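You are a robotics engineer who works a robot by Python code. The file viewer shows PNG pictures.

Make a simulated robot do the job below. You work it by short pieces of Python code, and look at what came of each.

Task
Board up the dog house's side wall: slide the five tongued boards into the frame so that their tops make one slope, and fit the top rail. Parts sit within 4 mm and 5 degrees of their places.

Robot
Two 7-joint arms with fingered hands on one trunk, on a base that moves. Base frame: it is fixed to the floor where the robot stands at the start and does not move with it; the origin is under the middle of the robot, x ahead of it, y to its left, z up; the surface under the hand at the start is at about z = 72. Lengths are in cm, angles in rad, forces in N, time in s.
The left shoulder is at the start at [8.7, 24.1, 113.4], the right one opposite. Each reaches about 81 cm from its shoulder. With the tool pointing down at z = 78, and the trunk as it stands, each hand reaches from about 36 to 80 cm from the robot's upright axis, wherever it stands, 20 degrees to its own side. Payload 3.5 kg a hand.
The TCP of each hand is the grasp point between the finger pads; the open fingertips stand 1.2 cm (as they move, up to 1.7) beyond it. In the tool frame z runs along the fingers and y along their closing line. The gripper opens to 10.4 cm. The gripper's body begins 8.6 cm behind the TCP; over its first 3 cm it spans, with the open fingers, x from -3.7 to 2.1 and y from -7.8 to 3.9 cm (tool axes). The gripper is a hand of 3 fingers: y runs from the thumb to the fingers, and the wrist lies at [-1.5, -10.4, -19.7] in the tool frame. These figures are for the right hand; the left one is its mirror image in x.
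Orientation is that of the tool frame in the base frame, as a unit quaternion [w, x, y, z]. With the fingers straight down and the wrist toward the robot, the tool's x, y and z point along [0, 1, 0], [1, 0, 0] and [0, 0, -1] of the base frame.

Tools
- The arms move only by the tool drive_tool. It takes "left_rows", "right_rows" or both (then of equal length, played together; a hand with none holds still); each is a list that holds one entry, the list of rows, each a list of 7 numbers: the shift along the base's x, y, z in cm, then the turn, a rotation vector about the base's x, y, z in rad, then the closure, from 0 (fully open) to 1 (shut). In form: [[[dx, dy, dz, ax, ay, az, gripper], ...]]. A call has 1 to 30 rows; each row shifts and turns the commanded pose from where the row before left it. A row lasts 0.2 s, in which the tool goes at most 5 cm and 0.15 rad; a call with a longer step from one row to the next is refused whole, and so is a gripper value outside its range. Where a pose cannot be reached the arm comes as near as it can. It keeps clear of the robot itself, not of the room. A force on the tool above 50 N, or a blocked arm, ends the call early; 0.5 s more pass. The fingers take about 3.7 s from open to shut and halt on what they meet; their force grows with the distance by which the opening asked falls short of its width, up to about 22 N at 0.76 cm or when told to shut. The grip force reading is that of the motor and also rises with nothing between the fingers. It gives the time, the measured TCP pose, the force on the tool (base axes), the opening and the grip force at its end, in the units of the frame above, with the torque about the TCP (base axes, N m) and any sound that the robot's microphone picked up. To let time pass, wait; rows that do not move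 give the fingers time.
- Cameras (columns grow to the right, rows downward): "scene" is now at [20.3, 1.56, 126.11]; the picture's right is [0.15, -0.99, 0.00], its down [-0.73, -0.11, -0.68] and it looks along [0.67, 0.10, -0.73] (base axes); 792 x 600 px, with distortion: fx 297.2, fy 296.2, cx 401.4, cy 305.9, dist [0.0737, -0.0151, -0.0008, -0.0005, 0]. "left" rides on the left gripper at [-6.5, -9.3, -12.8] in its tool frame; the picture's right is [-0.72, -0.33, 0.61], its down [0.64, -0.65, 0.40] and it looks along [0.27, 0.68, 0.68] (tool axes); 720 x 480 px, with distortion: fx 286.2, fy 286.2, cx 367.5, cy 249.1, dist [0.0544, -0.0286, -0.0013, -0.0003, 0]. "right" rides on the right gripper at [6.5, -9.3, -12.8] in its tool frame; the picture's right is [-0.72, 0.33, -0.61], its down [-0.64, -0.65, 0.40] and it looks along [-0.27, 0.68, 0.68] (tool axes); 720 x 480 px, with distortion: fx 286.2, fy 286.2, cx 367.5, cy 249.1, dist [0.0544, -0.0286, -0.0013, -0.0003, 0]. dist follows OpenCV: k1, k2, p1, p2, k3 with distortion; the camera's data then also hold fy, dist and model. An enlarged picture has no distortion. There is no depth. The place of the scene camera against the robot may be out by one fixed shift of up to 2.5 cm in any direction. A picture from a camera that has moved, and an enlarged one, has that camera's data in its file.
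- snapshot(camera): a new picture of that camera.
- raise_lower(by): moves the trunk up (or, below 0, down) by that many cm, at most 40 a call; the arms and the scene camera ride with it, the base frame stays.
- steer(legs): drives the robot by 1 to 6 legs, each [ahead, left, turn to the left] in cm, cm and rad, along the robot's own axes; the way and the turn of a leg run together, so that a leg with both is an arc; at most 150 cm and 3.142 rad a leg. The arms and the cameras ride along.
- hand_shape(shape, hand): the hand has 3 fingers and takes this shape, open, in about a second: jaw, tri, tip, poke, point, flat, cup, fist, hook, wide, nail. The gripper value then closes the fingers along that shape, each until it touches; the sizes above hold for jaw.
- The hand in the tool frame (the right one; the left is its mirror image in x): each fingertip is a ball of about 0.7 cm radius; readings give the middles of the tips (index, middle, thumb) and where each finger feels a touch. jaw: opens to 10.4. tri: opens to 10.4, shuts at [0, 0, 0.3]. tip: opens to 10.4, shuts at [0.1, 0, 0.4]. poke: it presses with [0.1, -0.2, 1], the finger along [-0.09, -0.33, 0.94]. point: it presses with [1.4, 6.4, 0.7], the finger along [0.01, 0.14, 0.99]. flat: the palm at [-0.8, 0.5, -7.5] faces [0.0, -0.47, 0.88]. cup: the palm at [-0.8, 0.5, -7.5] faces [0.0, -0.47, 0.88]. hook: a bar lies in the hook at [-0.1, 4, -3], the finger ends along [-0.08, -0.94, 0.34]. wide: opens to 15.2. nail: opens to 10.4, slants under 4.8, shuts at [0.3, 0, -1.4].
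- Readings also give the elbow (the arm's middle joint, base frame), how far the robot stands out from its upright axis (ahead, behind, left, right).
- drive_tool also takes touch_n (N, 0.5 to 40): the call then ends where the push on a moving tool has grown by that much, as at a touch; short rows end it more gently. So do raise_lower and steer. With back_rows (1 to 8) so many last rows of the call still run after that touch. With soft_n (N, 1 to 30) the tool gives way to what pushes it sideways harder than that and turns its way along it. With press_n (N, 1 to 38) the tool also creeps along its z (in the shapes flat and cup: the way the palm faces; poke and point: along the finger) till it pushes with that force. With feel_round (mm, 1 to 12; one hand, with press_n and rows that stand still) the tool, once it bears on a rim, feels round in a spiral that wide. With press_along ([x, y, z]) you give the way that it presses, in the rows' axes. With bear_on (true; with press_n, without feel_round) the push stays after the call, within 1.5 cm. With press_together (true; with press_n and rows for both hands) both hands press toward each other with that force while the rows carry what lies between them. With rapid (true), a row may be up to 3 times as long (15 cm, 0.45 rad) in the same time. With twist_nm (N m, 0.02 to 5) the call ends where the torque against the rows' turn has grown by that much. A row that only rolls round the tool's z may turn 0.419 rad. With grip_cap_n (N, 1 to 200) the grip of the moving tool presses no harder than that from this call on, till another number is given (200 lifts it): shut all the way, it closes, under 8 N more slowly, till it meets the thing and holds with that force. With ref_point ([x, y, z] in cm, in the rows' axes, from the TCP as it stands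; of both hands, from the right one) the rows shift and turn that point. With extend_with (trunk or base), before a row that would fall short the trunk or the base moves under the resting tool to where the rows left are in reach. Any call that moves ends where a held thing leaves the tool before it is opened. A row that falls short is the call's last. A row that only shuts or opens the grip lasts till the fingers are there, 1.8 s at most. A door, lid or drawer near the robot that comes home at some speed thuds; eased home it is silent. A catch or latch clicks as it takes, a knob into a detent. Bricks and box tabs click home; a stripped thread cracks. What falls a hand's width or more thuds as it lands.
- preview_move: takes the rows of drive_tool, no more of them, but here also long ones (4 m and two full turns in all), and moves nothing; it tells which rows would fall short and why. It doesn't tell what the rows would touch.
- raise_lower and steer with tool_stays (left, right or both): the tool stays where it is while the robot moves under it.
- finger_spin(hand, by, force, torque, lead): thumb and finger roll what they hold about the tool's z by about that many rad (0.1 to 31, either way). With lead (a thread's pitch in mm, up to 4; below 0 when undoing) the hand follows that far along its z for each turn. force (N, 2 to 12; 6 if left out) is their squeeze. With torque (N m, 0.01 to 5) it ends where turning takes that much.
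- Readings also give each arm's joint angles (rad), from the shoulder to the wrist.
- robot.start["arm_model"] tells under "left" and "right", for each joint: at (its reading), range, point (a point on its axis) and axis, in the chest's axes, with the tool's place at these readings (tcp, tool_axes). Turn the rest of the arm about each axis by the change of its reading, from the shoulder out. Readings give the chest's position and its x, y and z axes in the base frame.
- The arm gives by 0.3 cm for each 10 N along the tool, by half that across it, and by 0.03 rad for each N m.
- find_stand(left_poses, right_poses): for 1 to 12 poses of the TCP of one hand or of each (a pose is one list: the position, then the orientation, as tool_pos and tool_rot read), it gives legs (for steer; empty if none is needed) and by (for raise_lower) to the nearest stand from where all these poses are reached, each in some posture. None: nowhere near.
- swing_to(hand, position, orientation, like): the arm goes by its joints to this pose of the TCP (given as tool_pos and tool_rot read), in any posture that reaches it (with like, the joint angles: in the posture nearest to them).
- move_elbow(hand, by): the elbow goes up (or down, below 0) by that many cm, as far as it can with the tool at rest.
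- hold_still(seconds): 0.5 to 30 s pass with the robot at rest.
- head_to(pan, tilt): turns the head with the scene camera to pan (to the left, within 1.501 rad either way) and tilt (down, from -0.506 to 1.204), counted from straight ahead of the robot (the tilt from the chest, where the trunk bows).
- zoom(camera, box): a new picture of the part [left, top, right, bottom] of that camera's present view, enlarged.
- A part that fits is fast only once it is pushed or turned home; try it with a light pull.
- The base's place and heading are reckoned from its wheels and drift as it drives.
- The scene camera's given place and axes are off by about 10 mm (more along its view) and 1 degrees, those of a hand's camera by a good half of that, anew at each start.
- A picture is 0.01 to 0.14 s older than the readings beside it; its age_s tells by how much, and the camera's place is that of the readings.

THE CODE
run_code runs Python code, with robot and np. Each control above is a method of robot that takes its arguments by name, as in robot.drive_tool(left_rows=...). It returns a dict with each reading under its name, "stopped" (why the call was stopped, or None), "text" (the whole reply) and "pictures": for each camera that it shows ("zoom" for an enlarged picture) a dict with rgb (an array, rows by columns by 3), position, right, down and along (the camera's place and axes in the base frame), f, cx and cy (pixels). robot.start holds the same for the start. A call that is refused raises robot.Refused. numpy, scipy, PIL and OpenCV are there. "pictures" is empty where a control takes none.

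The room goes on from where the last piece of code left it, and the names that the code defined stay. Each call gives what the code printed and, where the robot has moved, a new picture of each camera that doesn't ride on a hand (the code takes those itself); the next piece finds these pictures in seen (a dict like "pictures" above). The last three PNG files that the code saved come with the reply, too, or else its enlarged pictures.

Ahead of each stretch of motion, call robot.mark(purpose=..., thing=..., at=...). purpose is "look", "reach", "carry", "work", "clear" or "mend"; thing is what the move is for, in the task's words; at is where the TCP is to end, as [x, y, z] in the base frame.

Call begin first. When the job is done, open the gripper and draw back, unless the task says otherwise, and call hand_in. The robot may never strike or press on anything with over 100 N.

Request:
begin()

```text
The code runs in /workdir/runs/start0.
time_s: 0.0
left_tool_pos: [40.71, 39.48, 111.34]
left_tool_rot: [-0.001, 0.707, 0.707, 0.0]
left_wrist_force: [0.4, 0.4, 0.6]
left_ft_torque: [0.02, -0.02, -0.02]
left_gripper_width: 10.38
left_grasp_force: 0.0
left_shape: jaw
left_fingertips: [[-0.59, 5.86, 0.28], [1.13, 5.93, 0.43], [0.0, -5.86, 0.2]]
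left_joint angles: [0.998, 1.44, -0.044, 2.154, 1.529, -1.744, 0.593]
left_elbow: [13.89, 53.91, 112.6]
right_tool_pos: [47.25, -0.49, 117.71]
right_tool_rot: [0.001, 0.708, 0.707, 0.0]
right_wrist_force: [0.1, 0.8, 0.4]
right_ft_torque: [-0.03, 0.0, -0.03]
right_gripper_width: 10.38
right_grasp_force: 0.2
right_shape: jaw
right_fingertips: [[0.6, 5.78, 0.22], [-1.04, 5.86, 0.32], [0.05, -5.89, 0.25]]
right_joint angles: [2.129, 0.195, -1.162, 1.682, -1.82, 1.941, -1.758]
right_elbow: [36.31, -27.46, 125.37]
trunk travel left (down, up): [-23.2, 52.2]
robot x, y, heading: [-0.24, -0.12, 0.003]
stands out: [54.9, 24.0, 60.8, 33.6]
chest position: [6.87, -0.04, 113.76]
chest axes: [[0.9821, 0.0, -0.1881], [0.0, 1.0, 0.0], [0.1881, 0.0, 0.9821]]
head pan, tilt: [0.147, 0.822]
at 0 s; pictures: scene
```

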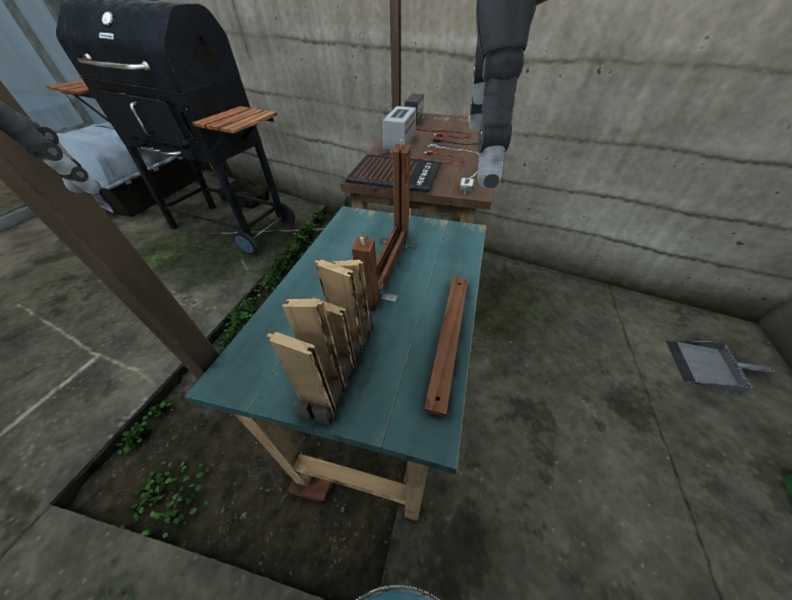

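```python
print(robot.start.keys())
print(robot.start['arm_model'])
p=robot.start['pictures']['scene']
print({k:v for k,v in p.items() if k!='rgb'})
from PIL import Image
def save(im,name):
    Image.fromarray(np.asarray(im).astype(np.uint8)).save(name)
z=robot.zoom(camera='scene',box=[240,220,440,440]); 
z2=robot.zoom(camera='scene',box=[320,120,500,320]); 
z3=robot.zoom(camera='scene',box=[380,260,520,430]); 
for q in (z,z2,z3):
    print({k:(v if k!='rgb' else v.shape) for k,v in q['pictures']['zoom'].items()})
```

```text
dict_keys(['stopped', 'text', 'time_s', 'left_tool_pos', 'left_tool_rot', 'left_wrist_force', 'left_ft_torque', 'left_gripper_width', 'left_grasp_force', 'left_shape', 'left_fingertips', 'left_joint angles', 'left_elbow', 'right_tool_pos', 'right_tool_rot', 'right_wrist_force', 'right_ft_torque', 'right_gripper_width', 'right_grasp_force', 'right_shape', 'right_fingertips', 'right_joint angles', 'right_elbow', 'trunk travel left (down, up)', 'robot x, y, heading', 'stands out', 'chest position', 'chest axes', 'head pan, tilt', 'pictures', 'arm_model'])
{'left': {'at': [0.99903, 1.44025, -0.04294, 2.15356, 1.52961, -1.74358, 0.59254], 'range': [[-1.15192, 2.96706], [-0.40143, 2.56563], [-2.56563, 2.56563], [0.03491, 2.51327], [-2.86234, 2.86234], [-2.00713, 2.00713], [-3.00197, 3.00197]], 'point': [[2.0, 17.35, 0.0], [2.0, 24.05, 0.0], [2.99, 33.02, -0.64], [6.96, 53.94, 0.22], [11.88, 51.41, 7.77], [19.85, 40.99, 21.42], [23.93, 40.99, 17.73]], 'axis': [[0.0, -1.0, 0.0], [0.5411, 0.0, 0.841], [-0.1095, -0.9915, 0.0705], [0.8098, -0.1301, -0.5721], [-0.4209, 0.5503, -0.7211], [-0.375, -0.8294, -0.4141], [-0.7413, 0.0, 0.6712]], 'slides': [False, False, False, False, False, False, False], 'tcp': [33.82, 39.48, 4.01], 'tool_axes': [[0.0002, 1.0, 0.0002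], [0.9822, -0.0002, 0.1881], [0.1881, 0.0002, -0.9822]]}, 'right': {'at': [2.1286, 0.19565, -1.16221, 1.68215, -1.81951, 1.94011, -1.75807], 'range': [[-1.15192, 2.96706], [-0.40143, 2.56563], [-2.56563, 2.56563], [0.03491, 2.51327], [-2.86234, 2.86234], [-2.00713, 2.00713], [-3.00197, 3.00197]], 'point': [[2.0, -17.35, 0.0], [2.0, -24.05, 0.0], [9.53, -25.81, 4.7], [26.93, -27.33, 16.9], [27.94, -19.43, 21.83], [25.08, -2.09, 28.85], [29.16, -2.09, 25.16]], 'axis': [[0.0, -1.0, 0.0], [0.5294, 0.0, -0.8484], [0.8322, -0.1944, 0.5193], [-0.5514, -0.3897, 0.7377], [-0.1511, 0.9162, 0.371], [-0.6594, 0.1862, -0.7283], [0.7413, 0.0, -0.6712]], 'slides': [False, False, False, False, False, False, False], 'tcp': [39.05, -0.58, 11.44], 'tool_axes': [[0.0, 1.0, 0.0], [0.9822, 0.0, 0.1881], [0.1881, 0.0, -0.9822]]}}
{'position': array([ 20.3 ,   1.56, 126.11]), 'right': array([ 0.1459, -0.9893,  0.    ]), 'down': array([-0.7251, -0.107 , -0.6803]), 'along': array([ 0.673 ,  0.0993, -0.733 ]), 'f': 297.2, 'cx': 401.4, 'cy': 305.9, 'fy': 296.2, 'dist': array([ 0.0737, -0.0151, -0.0008, -0.0005,  0.    ]), 'model': 'radial', 'age_s': 0.135}
{'position': array([ 20.3 ,   1.56, 126.11]), 'right': array([ 0.1459, -0.9893,  0.    ]), 'down': array([-0.7251, -0.107 , -0.6803]), 'along': array([ 0.673 ,  0.0993, -0.733 ]), 'f': 817.6, 'cx': 560.3, 'cy': 235.2, 'age_s': 0.135, 'rgb': (600, 792, 3)}
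{'position': array([ 20.3 ,   1.56, 126.11]), 'right': array([ 0.1459, -0.9893,  0.    ]), 'down': array([-0.7251, -0.107 , -0.6803]), 'along': array([ 0.673 ,  0.0993, -0.733 ]), 'f': 911.6, 'cx': 370.0, 'cy': 556.9, 'age_s': 0.135, 'rgb': (600, 792, 3)}
{'position': array([ 20.3 ,   1.56, 126.11]), 'right': array([ 0.1459, -0.9893,  0.    ]), 'down': array([-0.7251, -0.107 , -0.6803]), 'along': array([ 0.673 ,  0.0993, -0.733 ]), 'f': 1055.6, 'cx': 225.5, 'cy': 163.1, 'age_s': 0.135, 'rgb': (600, 792, 3)}
at 0 s; pictures: 002_zoom.png, 003_zoom.png, 004_zoom.png
```

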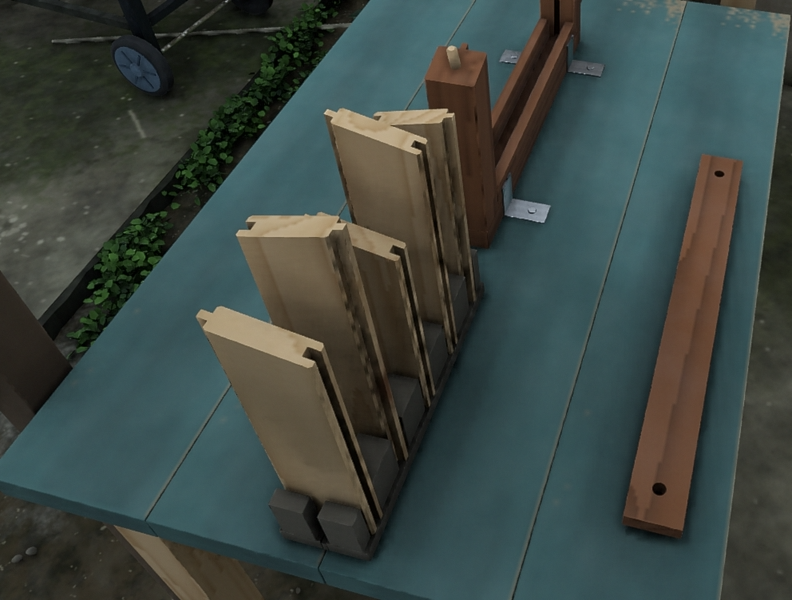

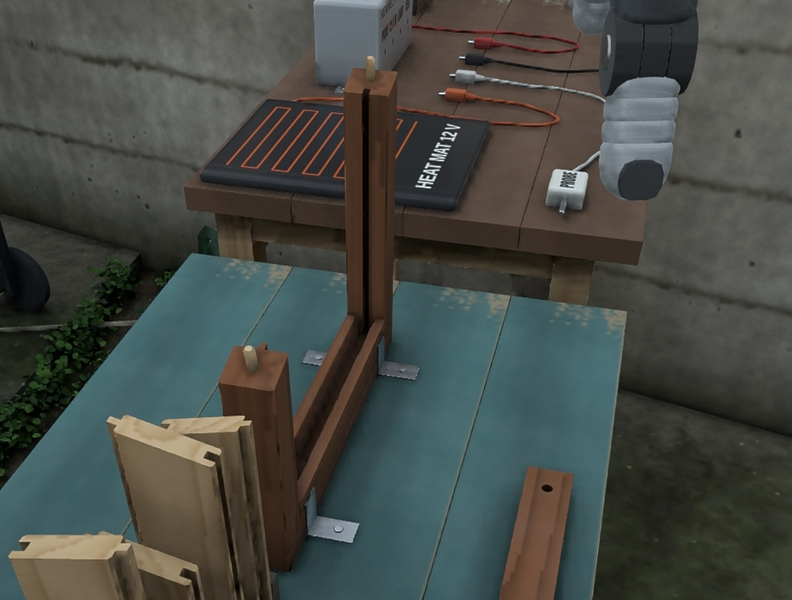

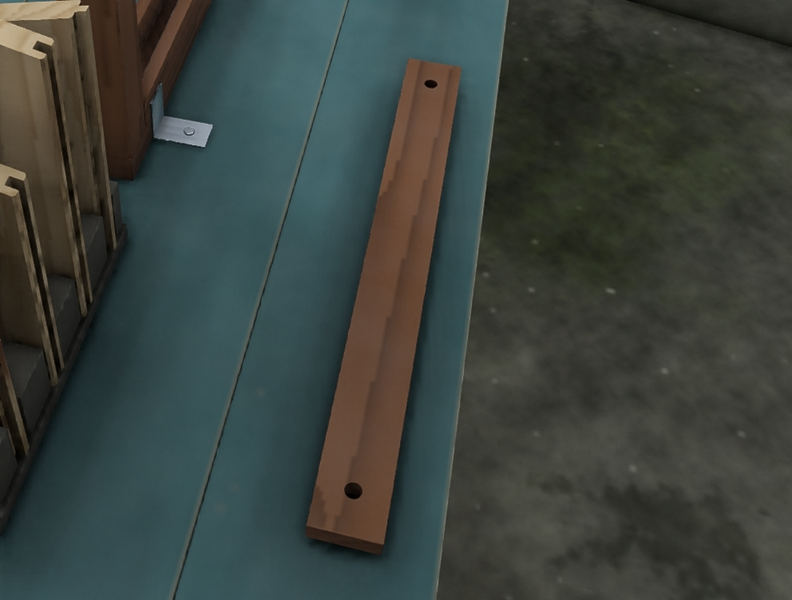

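```python
L0=robot.snapshot(camera='left')['pictures']['left']; R0=robot.snapshot(camera='right')['pictures']['right']
save(L0['rgb'],'L0.png'); save(R0['rgb'],'R0.png')
for q in (L0,R0): print({k:v for k,v in q.items() if k!='rgb'})
```

```text
{'position': array([ 31.45,  32.96, 124.23]), 'right': array([-0.3274, -0.7186, -0.6135]), 'down': array([-0.6516,  0.6419, -0.4041]), 'along': array([ 0.6842,  0.2674, -0.6785]), 'f': 286.2, 'cx': 367.5, 'cy': 249.1, 'fy': 286.2, 'dist': array([ 0.0544, -0.0286, -0.0013, -0.0003,  0.    ]), 'model': 'radial', 'age_s': 0.116}
{'position': array([ 37.94,   5.96, 130.62]), 'right': array([ 0.3252, -0.7195,  0.6136]), 'down': array([-0.6538, -0.6399, -0.4038]), 'along': array([ 0.6833, -0.2698, -0.6786]), 'f': 286.2, 'cx': 367.5, 'cy': 249.1, 'fy': 286.2, 'dist': array([ 0.0544, -0.0286, -0.0013, -0.0003,  0.    ]), 'model': 'radial', 'age_s': 0.134}
at 0 s; pictures: L0.png, R0.png
```

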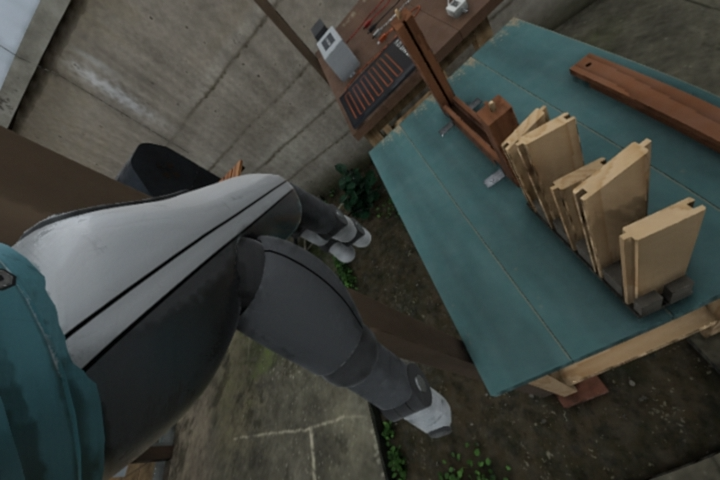

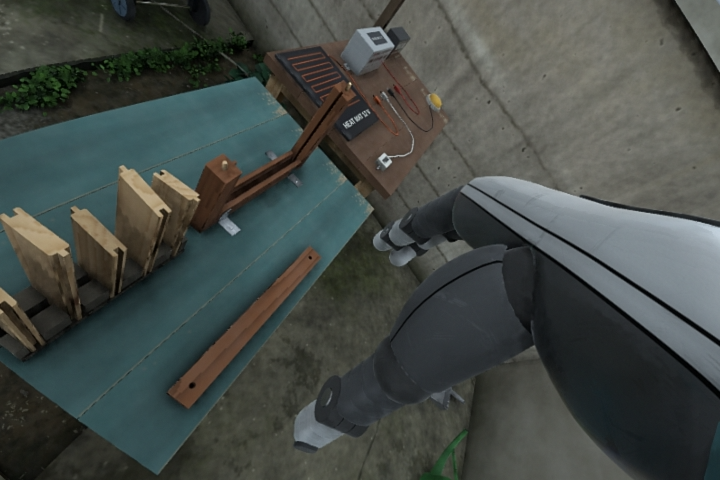

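```python
import cv2, pickle
from scipy.spatial.transform import Rotation as Rot
from scipy.optimize import least_squares
PICS={}
def zoom(cam,box,name):
    p=robot.zoom(camera=cam,box=box)['pictures']['zoom']
    p=dict(p); p['cam']=cam
    PICS[name]=p
    save(p['rgb'],name+'.png')
    return p
def snap(cam,name):
    p=dict(robot.snapshot(camera=cam)['pictures'][cam]); p['cam']=cam
    PICS[name]=p
    save(p['rgb'],name+'.png')
    return p
def ray(p,u,v):
    if isinstance(p,str): p=PICS[p]
    fy=p.get('fy',p['f'])
    if 'dist' in p and p['dist'] is not None:
        K=np.array([[p['f'],0,p['cx']],[0,fy,p['cy']],[0,0,1]])
        x,y=cv2.undistortPoints(np.array([[[u,v]]],float),K,np.array(p['dist'],float))[0,0]
    else:
        x=(u-p['cx'])/p['f']; y=(v-p['cy'])/fy
    d=x*np.array(p['right'])+y*np.array(p['down'])+np.array(p['along'])
    return np.array(p['position'],float), d/np.linalg.norm(d)
def proj(p,X):
    if isinstance(p,str): p=PICS[p]
    X=np.atleast_2d(np.array(X,float))-p['position']
    x=X@p['right']/(X@p['along']); y=X@p['down']/(X@p['along'])
    if 'dist' in p and p['dist'] is not None:
        k1,k2,p1,p2,k3=p['dist']; r2=x*x+y*y
        s=1+k1*r2+k2*r2*r2+k3*r2**3
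        x,y=x*s+2*p1*x*y+p2*(r2+2*x*x), y*s+p1*(r2+2*y*y)+2*p2*x*y
    return np.stack([x*p['f']+p['cx'],y*p.get('fy',p['f'])+p['cy']],-1)
def onz(p,u,v,z):
    o,d=ray(p,u,v); return o+d*(z-o[2])/d[2]
def tri(obs):
    A=np.zeros((3,3));b=np.zeros(3);rs=[]
    for p,u,v in obs:
        o,d=ray(p,u,v); M=np.eye(3)-np.outer(d,d); A+=M;b+=M@o; rs.append((o,M))
    X=np.linalg.solve(A,b)
    return X,[round(float(np.linalg.norm(M@(X-o))),2) for o,M in rs]
np.set_printoptions(precision=3,suppress=True,linewidth=150)
PICS['L0']=dict(L0,cam='left');PICS['R0']=dict(R0,cam='right');PICS['S0']=dict(robot.start['pictures']['scene'],cam='scene')
zoom('scene',[260,250,392,350],'s_rack')
zoom('left',[490,85,720,265],'l_rack')
zoom('right',[0,140,250,330],'r_rack')
for k in ('s_rack','l_rack','r_rack'): print(PICS[k]['rgb'].shape,PICS[k]['f'])
```

```text
(600, 792, 3) 1783.6
(482, 720, 3) 771.7
(482, 720, 3) 733.4
at 0 s; pictures: s_rack.png, l_rack.png, r_rack.png
```

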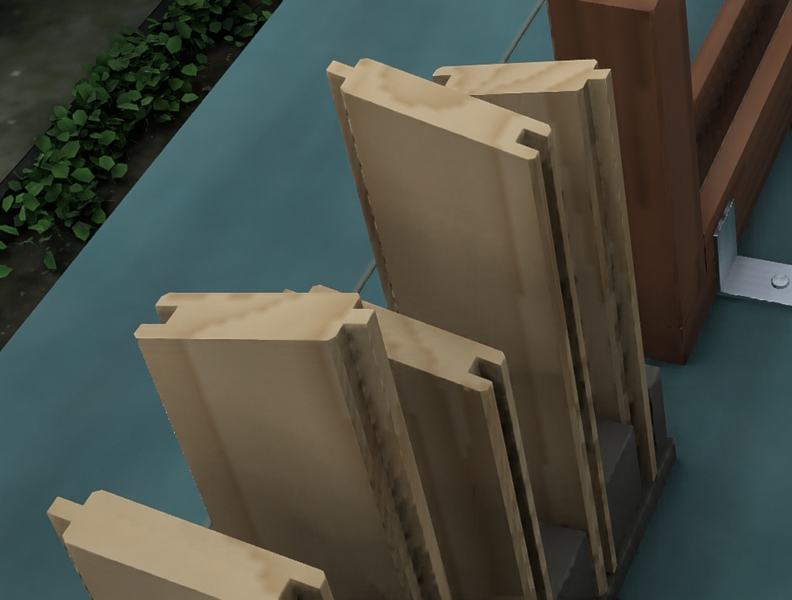

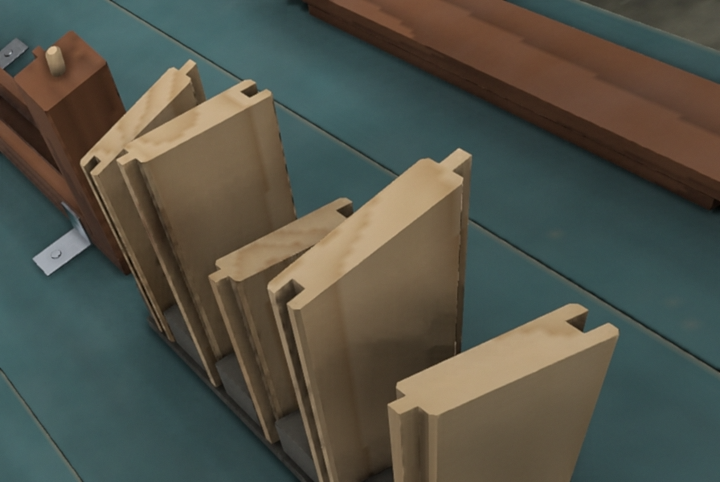

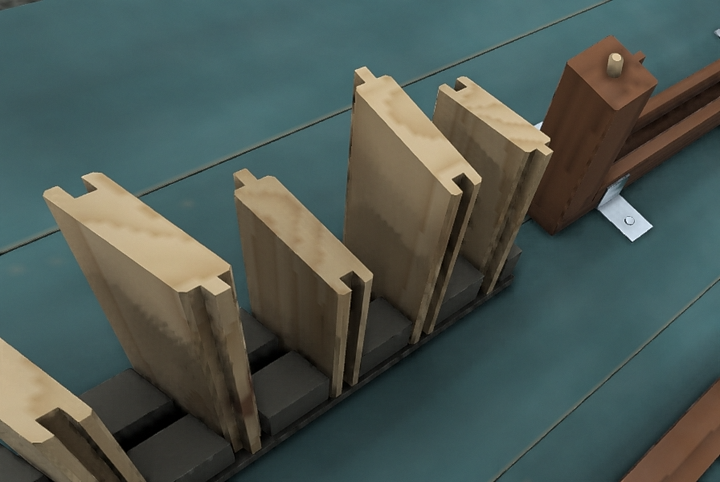

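```python
zoom('scene',[330,215,440,315],'s_fr1')
zoom('left',[370,0,560,200],'l_fr')
zoom('right',[170,70,370,245],'r_fr')
```

```text
at 0 s; pictures: s_fr1.png, l_fr.png, r_fr.png
```

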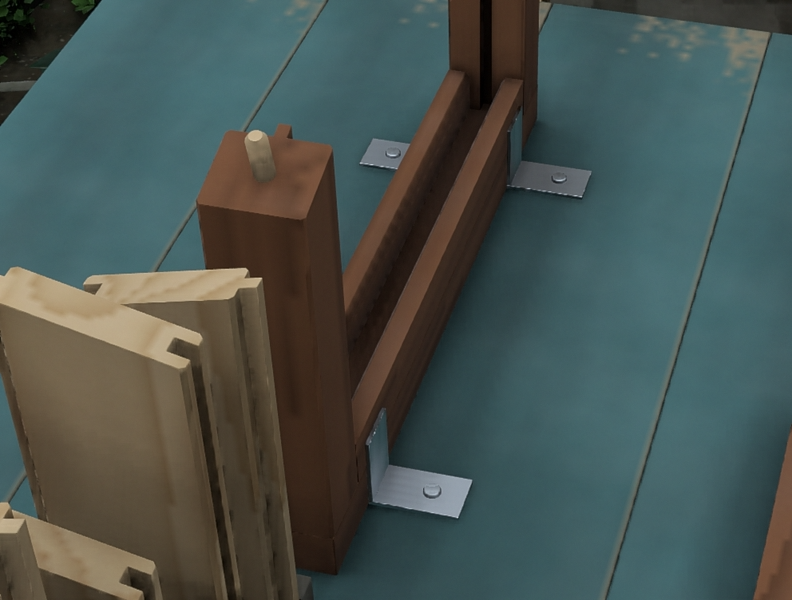

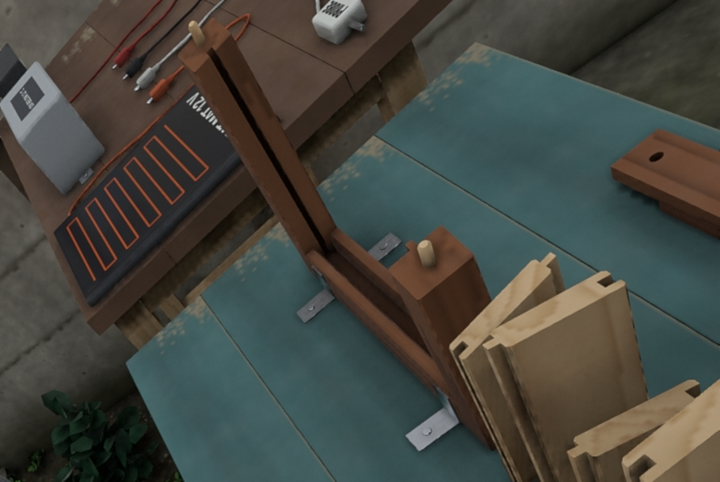

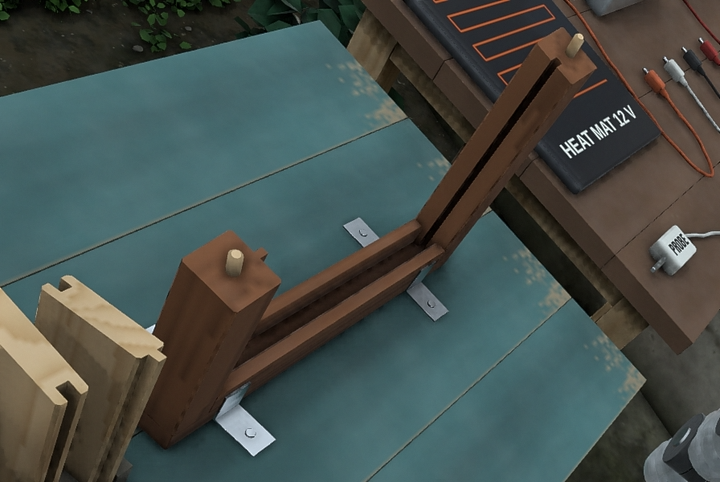

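```python
def zat(cam,X,name,mag=6):
    base=snap(cam,'_tmp') if True else None
    import os
    try: os.remove('_tmp.png')
    except: pass
    u,v=proj(base,X)[0]
    H,W=base['rgb'].shape[:2]
    w=W/mag;h=H/mag
    l=min(max(u-w/2,0),W-w); t=min(max(v-h/2,0),H-h)
    return zoom(cam,[int(round(l)),int(round(t)),int(round(l+w)),int(round(t+h))],name)
Pn,e=tri([('s_fr1',256,136),('l_fr',425,245),('r_fr',235,255)]); print(Pn,e)
Pf,e=tri([('S0',402,140),('l_fr',193,24),('r_fr',578,37)]); print(Pf,e)
print(tri([('s_fr1',432,490),('r_fr',251,432)]))
print(tri([('s_fr1',559,177),('r_fr',431,303),('l_fr',386,244)]))
print(tri([('s_fr1',393,152),('r_fr',361,232),('l_fr',312,307)]))
zat('scene',Pn,'s_np'); zat('left',Pn,'l_np'); zat('right',Pn,'r_np')
```

```text
[69.705 17.379 91.88 ] [0.7, 0.24, 0.87]
[101.788  13.835  99.65 ] [1.01, 0.29, 1.07]
(array([77.362, 13.381, 67.151]), [0.5, 0.5])
(array([96.762,  9.747, 72.508]), [1.05, 1.15, 0.45])
(array([97.917, 18.737, 72.299]), [1.06, 1.17, 0.42])
at 0 s; pictures: s_np.png, l_np.png, r_np.png
```

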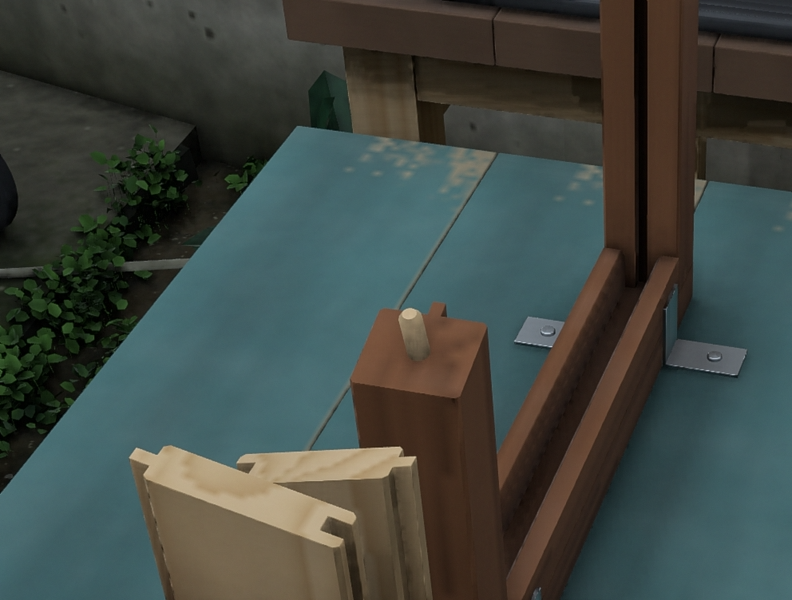

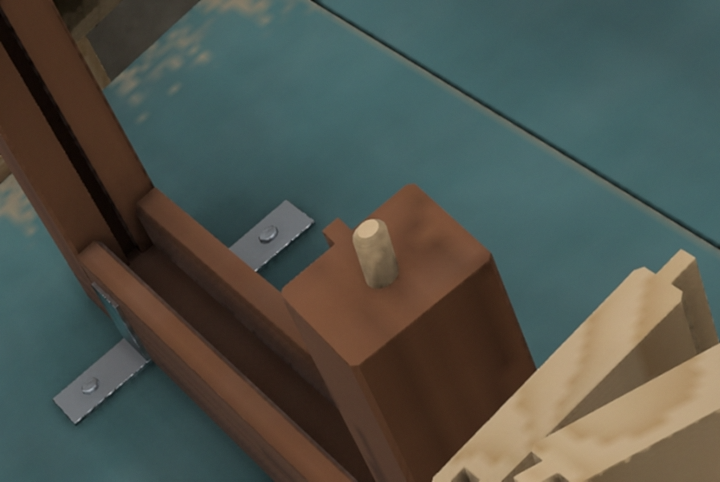

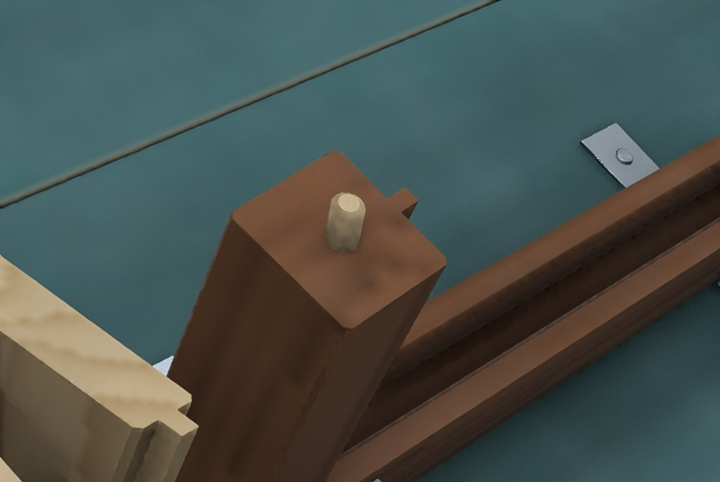

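```python
zat('scene',Pf,'s_fp'); zat('left',Pf,'l_fp'); zat('right',Pf,'r_fp');
```

```text
at 0 s; pictures: s_fp.png, l_fp.png, r_fp.png
```

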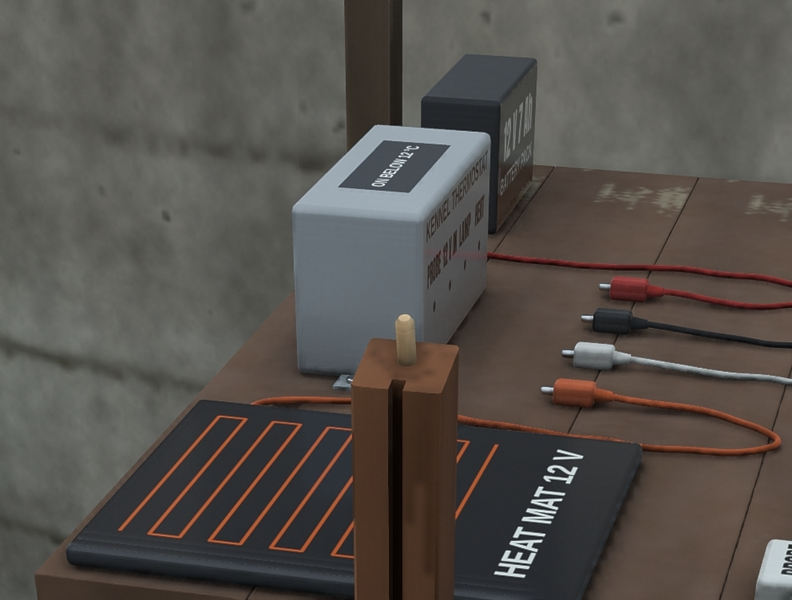

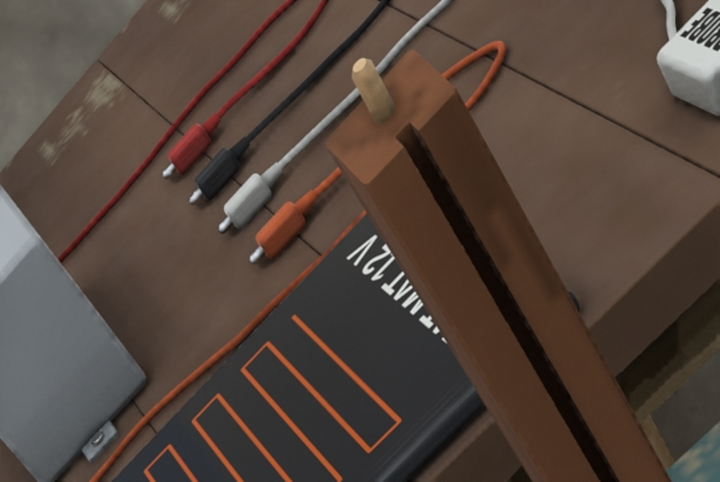

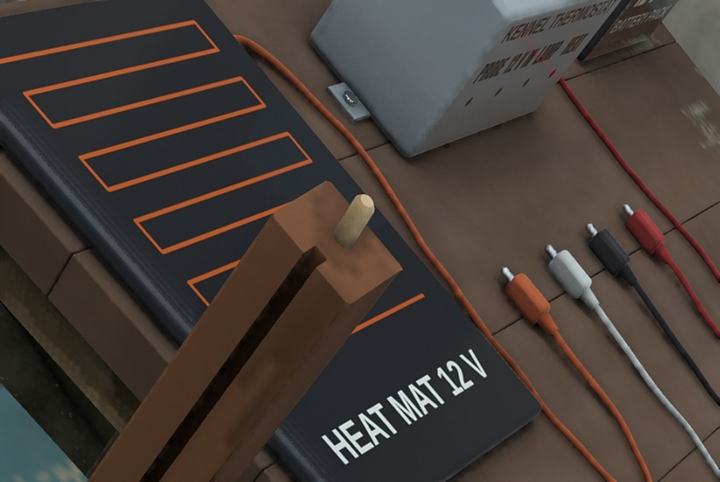

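```python
Ra=onz('S0',460,283,74); Rb=onz('S0',438,398,74); print(Ra,Rb)
zat('scene',Ra,'s_ra'); zat('left',Ra,'l_ra'); zat('right',Ra,'r_ra');
```

```text
[78.301 -5.095 74.   ] [46.103 -1.465 74.   ]
at 0 s; pictures: s_ra.png, l_ra.png, r_ra.png
```

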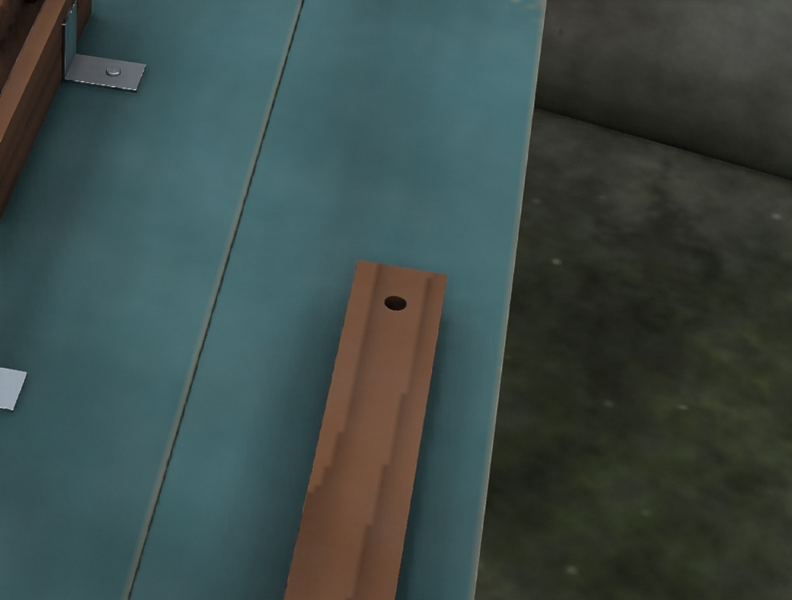

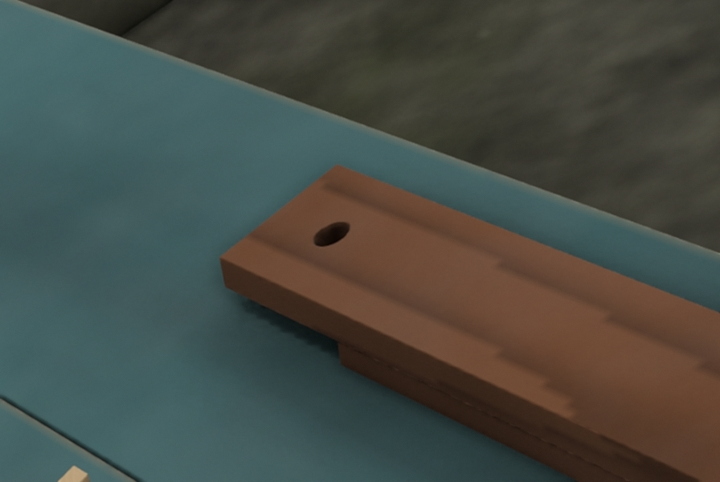

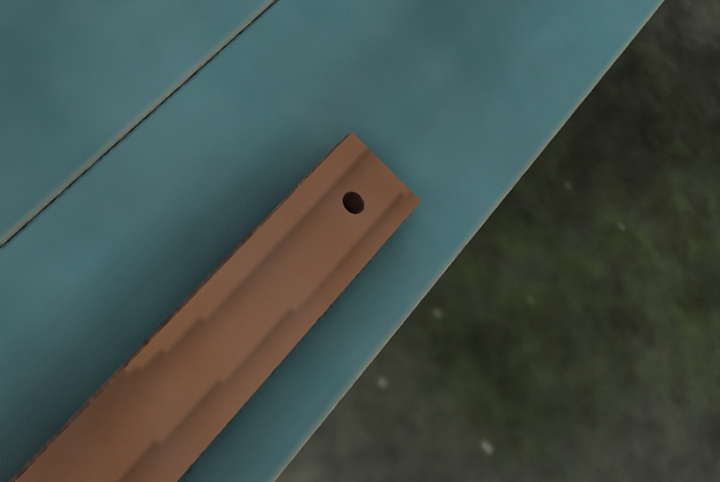

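```python
zat('scene',Rb,'s_rb');  zat('right',Rb,'r_rb'); zoom('left',[560,40,720,160],'l_rail');
```

```text
at 0 s; pictures: s_rb.png, r_rb.png, l_rail.png
```

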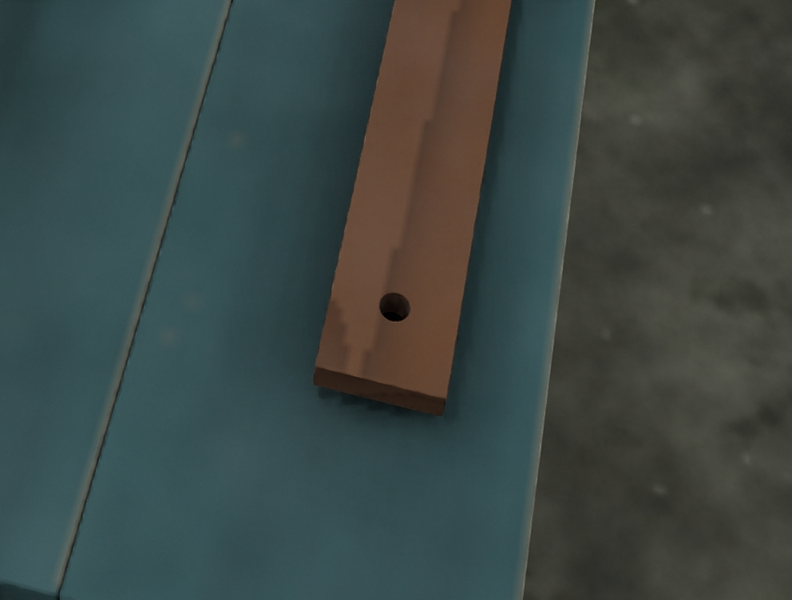

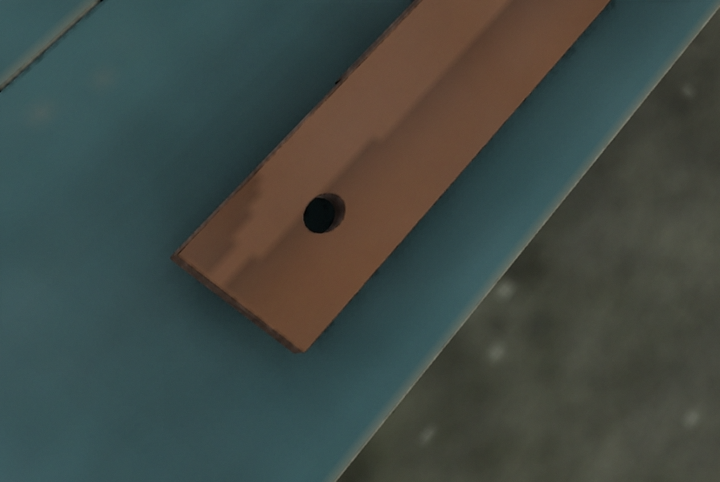

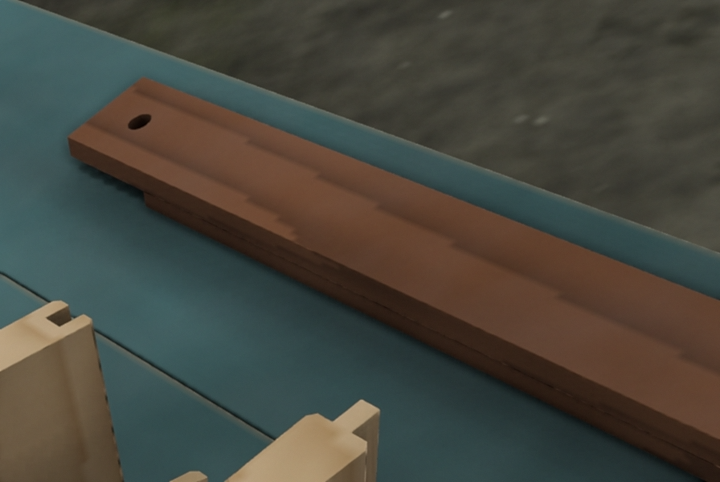

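```python
B45,e=tri([('s_rack',450,100),('l_rack',190,122),('r_rack',420,135)]); print(B45,e)
zat('scene',B45,'s_b45');  zat('left',B45,'l_b45'); zat('right',B45+[2,0,-1],'r_b45');
```

```text
[56.882 18.605 94.456] [0.69, 0.11, 0.77]
at 0 s; pictures: s_b45.png, l_b45.png, r_b45.png
```

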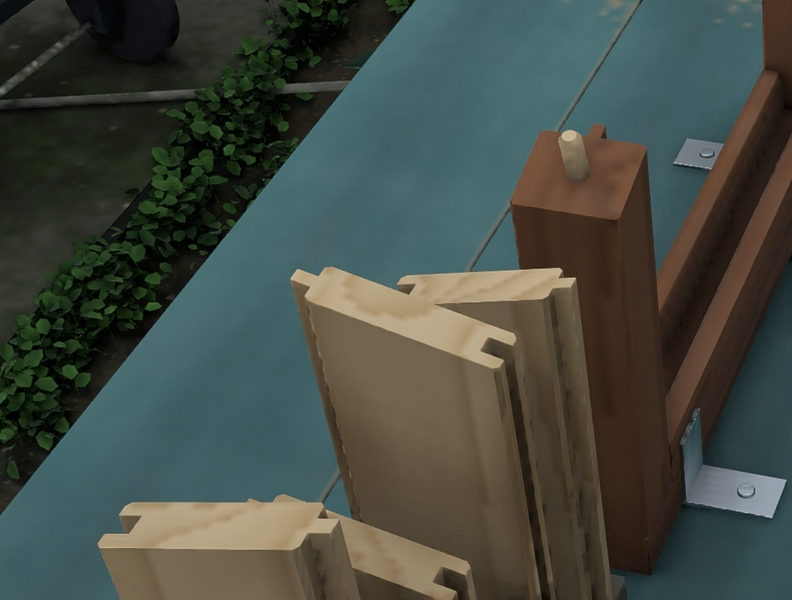

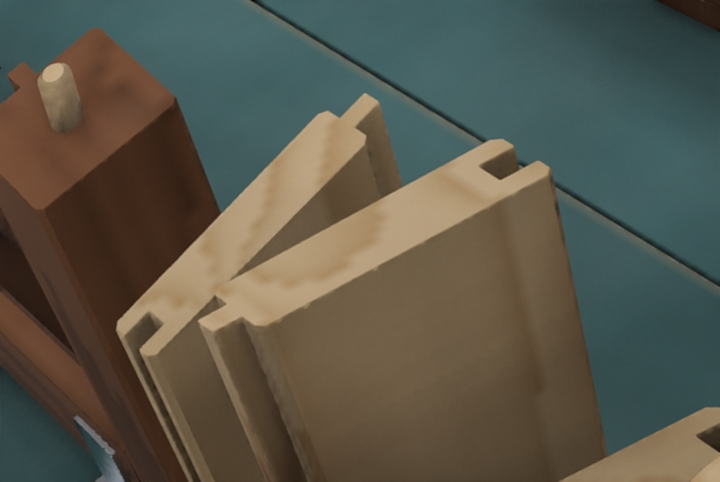

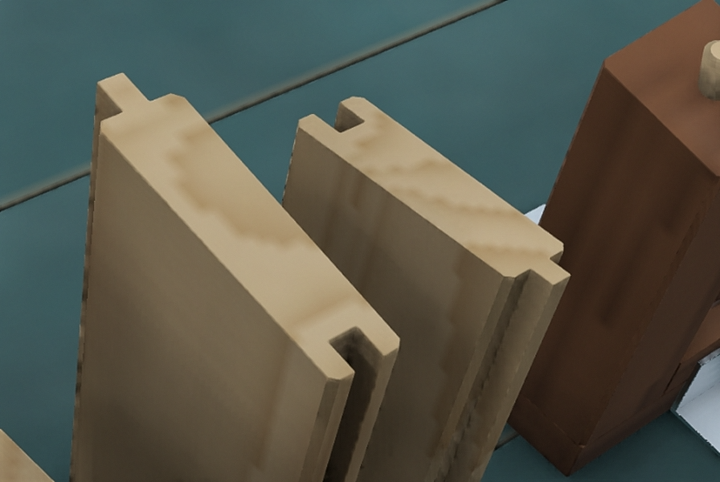

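```python
B23,e=tri([('s_rack',260,315),('l_rack',375,225),('r_rack',140,230)]); print(B23,e)
zat('scene',B23+[0,-2,-1],'s_b23');  zat('left',B23+[2,0,-1],'l_b23'); zat('right',B23+[2,0,-1],'r_b23',mag=5);
```

```text
[46.684 19.858 96.349] [0.81, 0.18, 0.94]
at 0 s; pictures: s_b23.png, l_b23.png, r_b23.png
```

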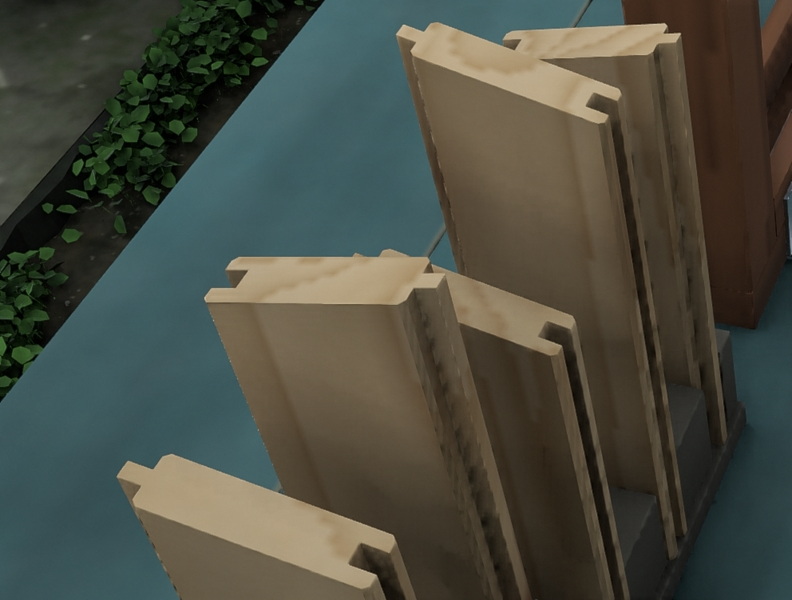

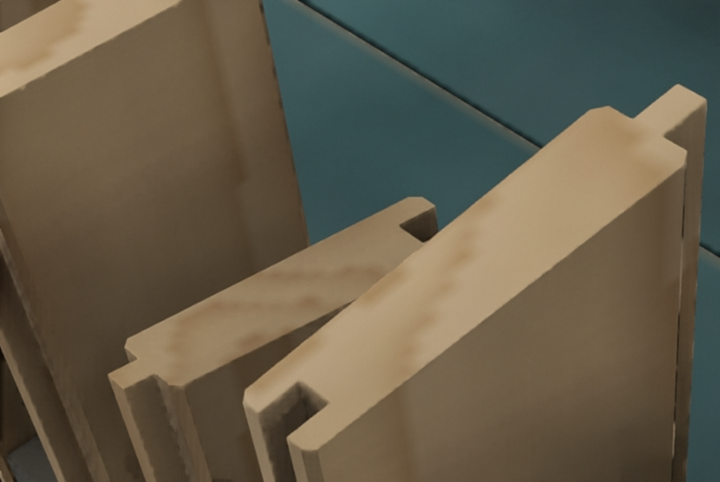

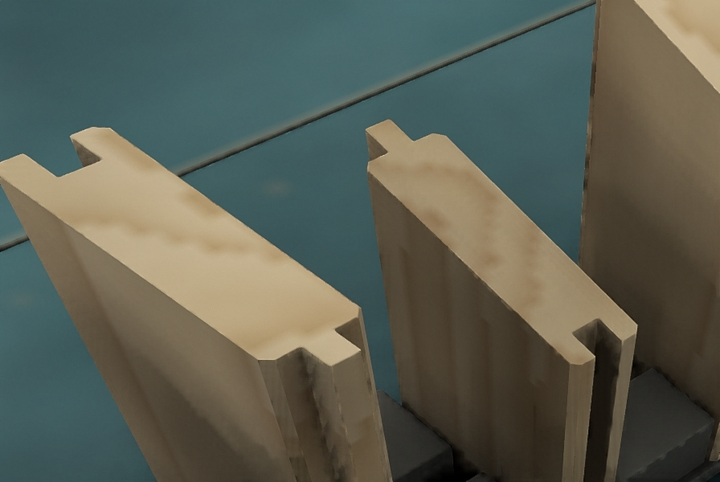

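```python
zoom('scene',[250,325,382,425],'s_b1');  zoom('left',[600,180,720,260],'l_b1'); zoom('right',[0,275,135,365],'r_b1');
```

```text
at 0 s; pictures: s_b1.png, l_b1.png, r_b1.png
```

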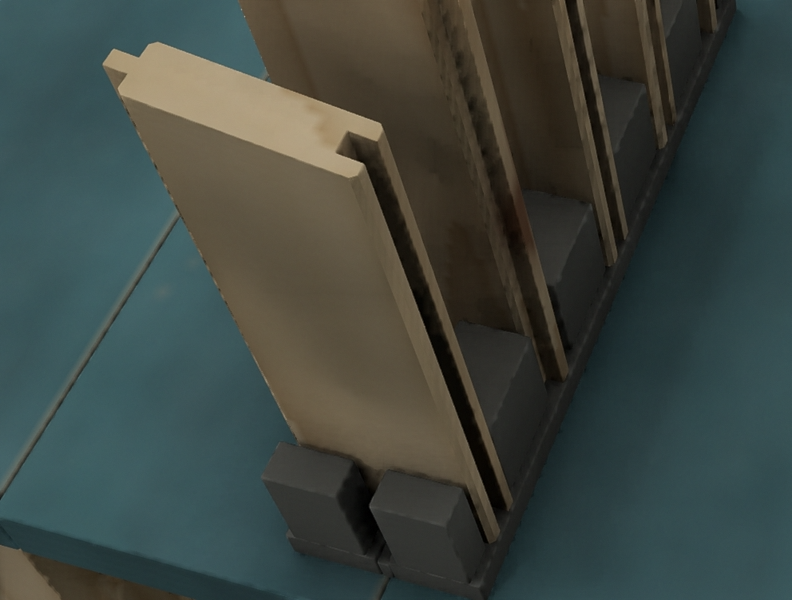

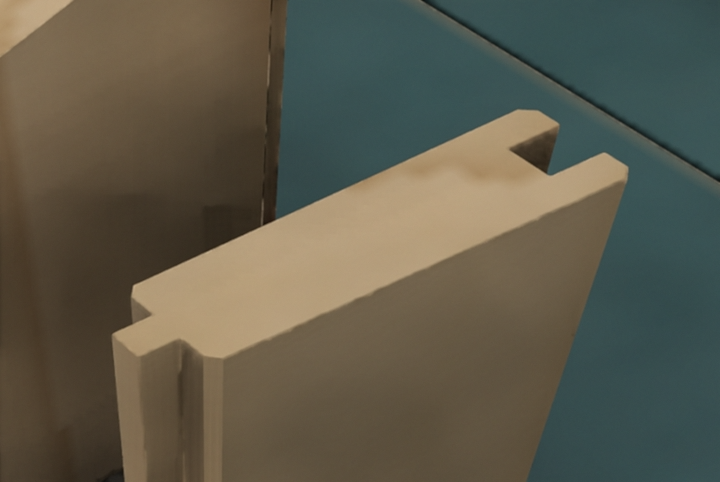

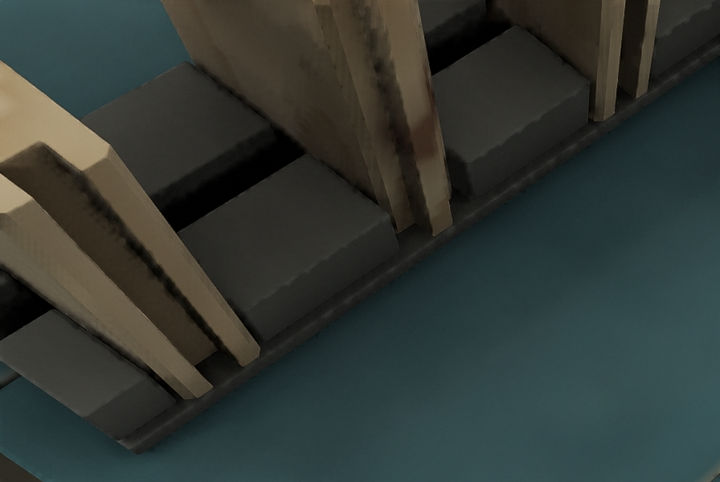

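```python
C1=onz('S0',457,468,72); C2=onz('S0',187,397,72); C3=onz('S0',342,207,72); C4=onz('S0',486,226,72)
print(C1,C2,C3,C4)
def mont(names,out,crop=None):
    ims=[PICS[n]['rgb'] for n in names]
    H=max(i.shape[0] for i in ims)
    save(np.concatenate([np.pad(i,((0,H-i.shape[0]),(0,0),(0,0))) for i in ims],1),out)
zat('scene',C1,'s_c1'); zat('right',C1,'r_c1'); zat('right',C4,'r_c4');
```

```text
[35.626 -5.315 72.   ] [40.919 45.266 72.   ] [114.319  36.684  72.   ] [109.331 -13.235  72.   ]
at 0 s; pictures: s_c1.png, r_c1.png, r_c4.png
```

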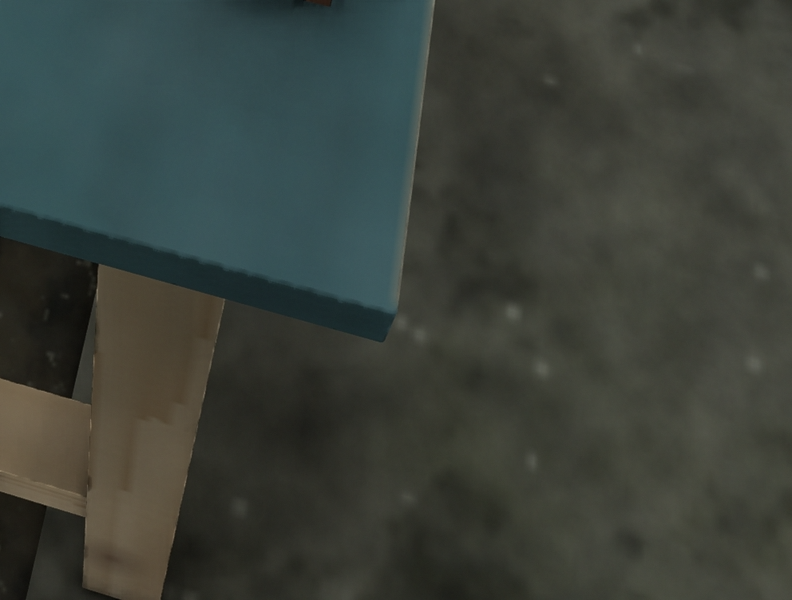

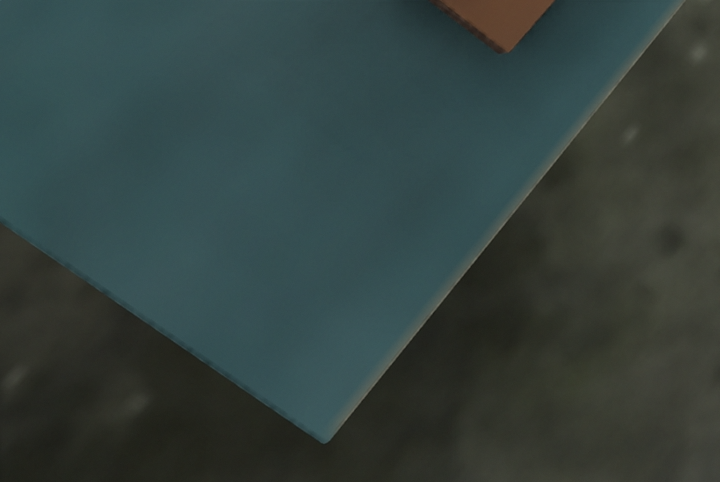

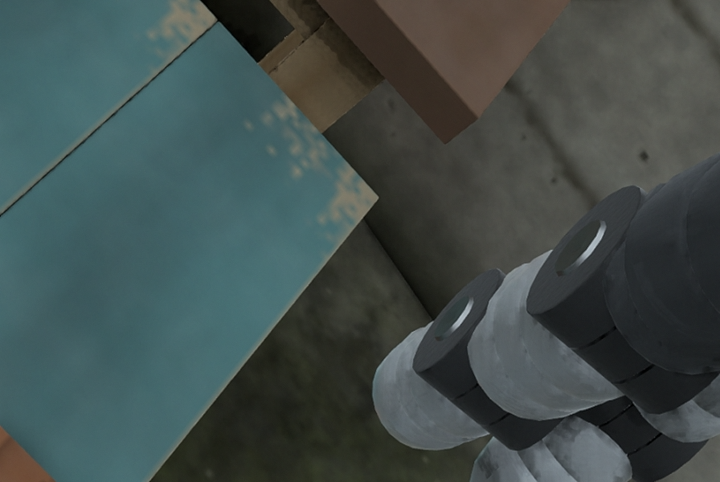

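```python
zat('scene',C2,'s_c2'); zat('left',C2,'l_c2'); zat('scene',C4,'s_c4');
```

```text
at 0 s; pictures: s_c2.png, l_c2.png, s_c4.png
```

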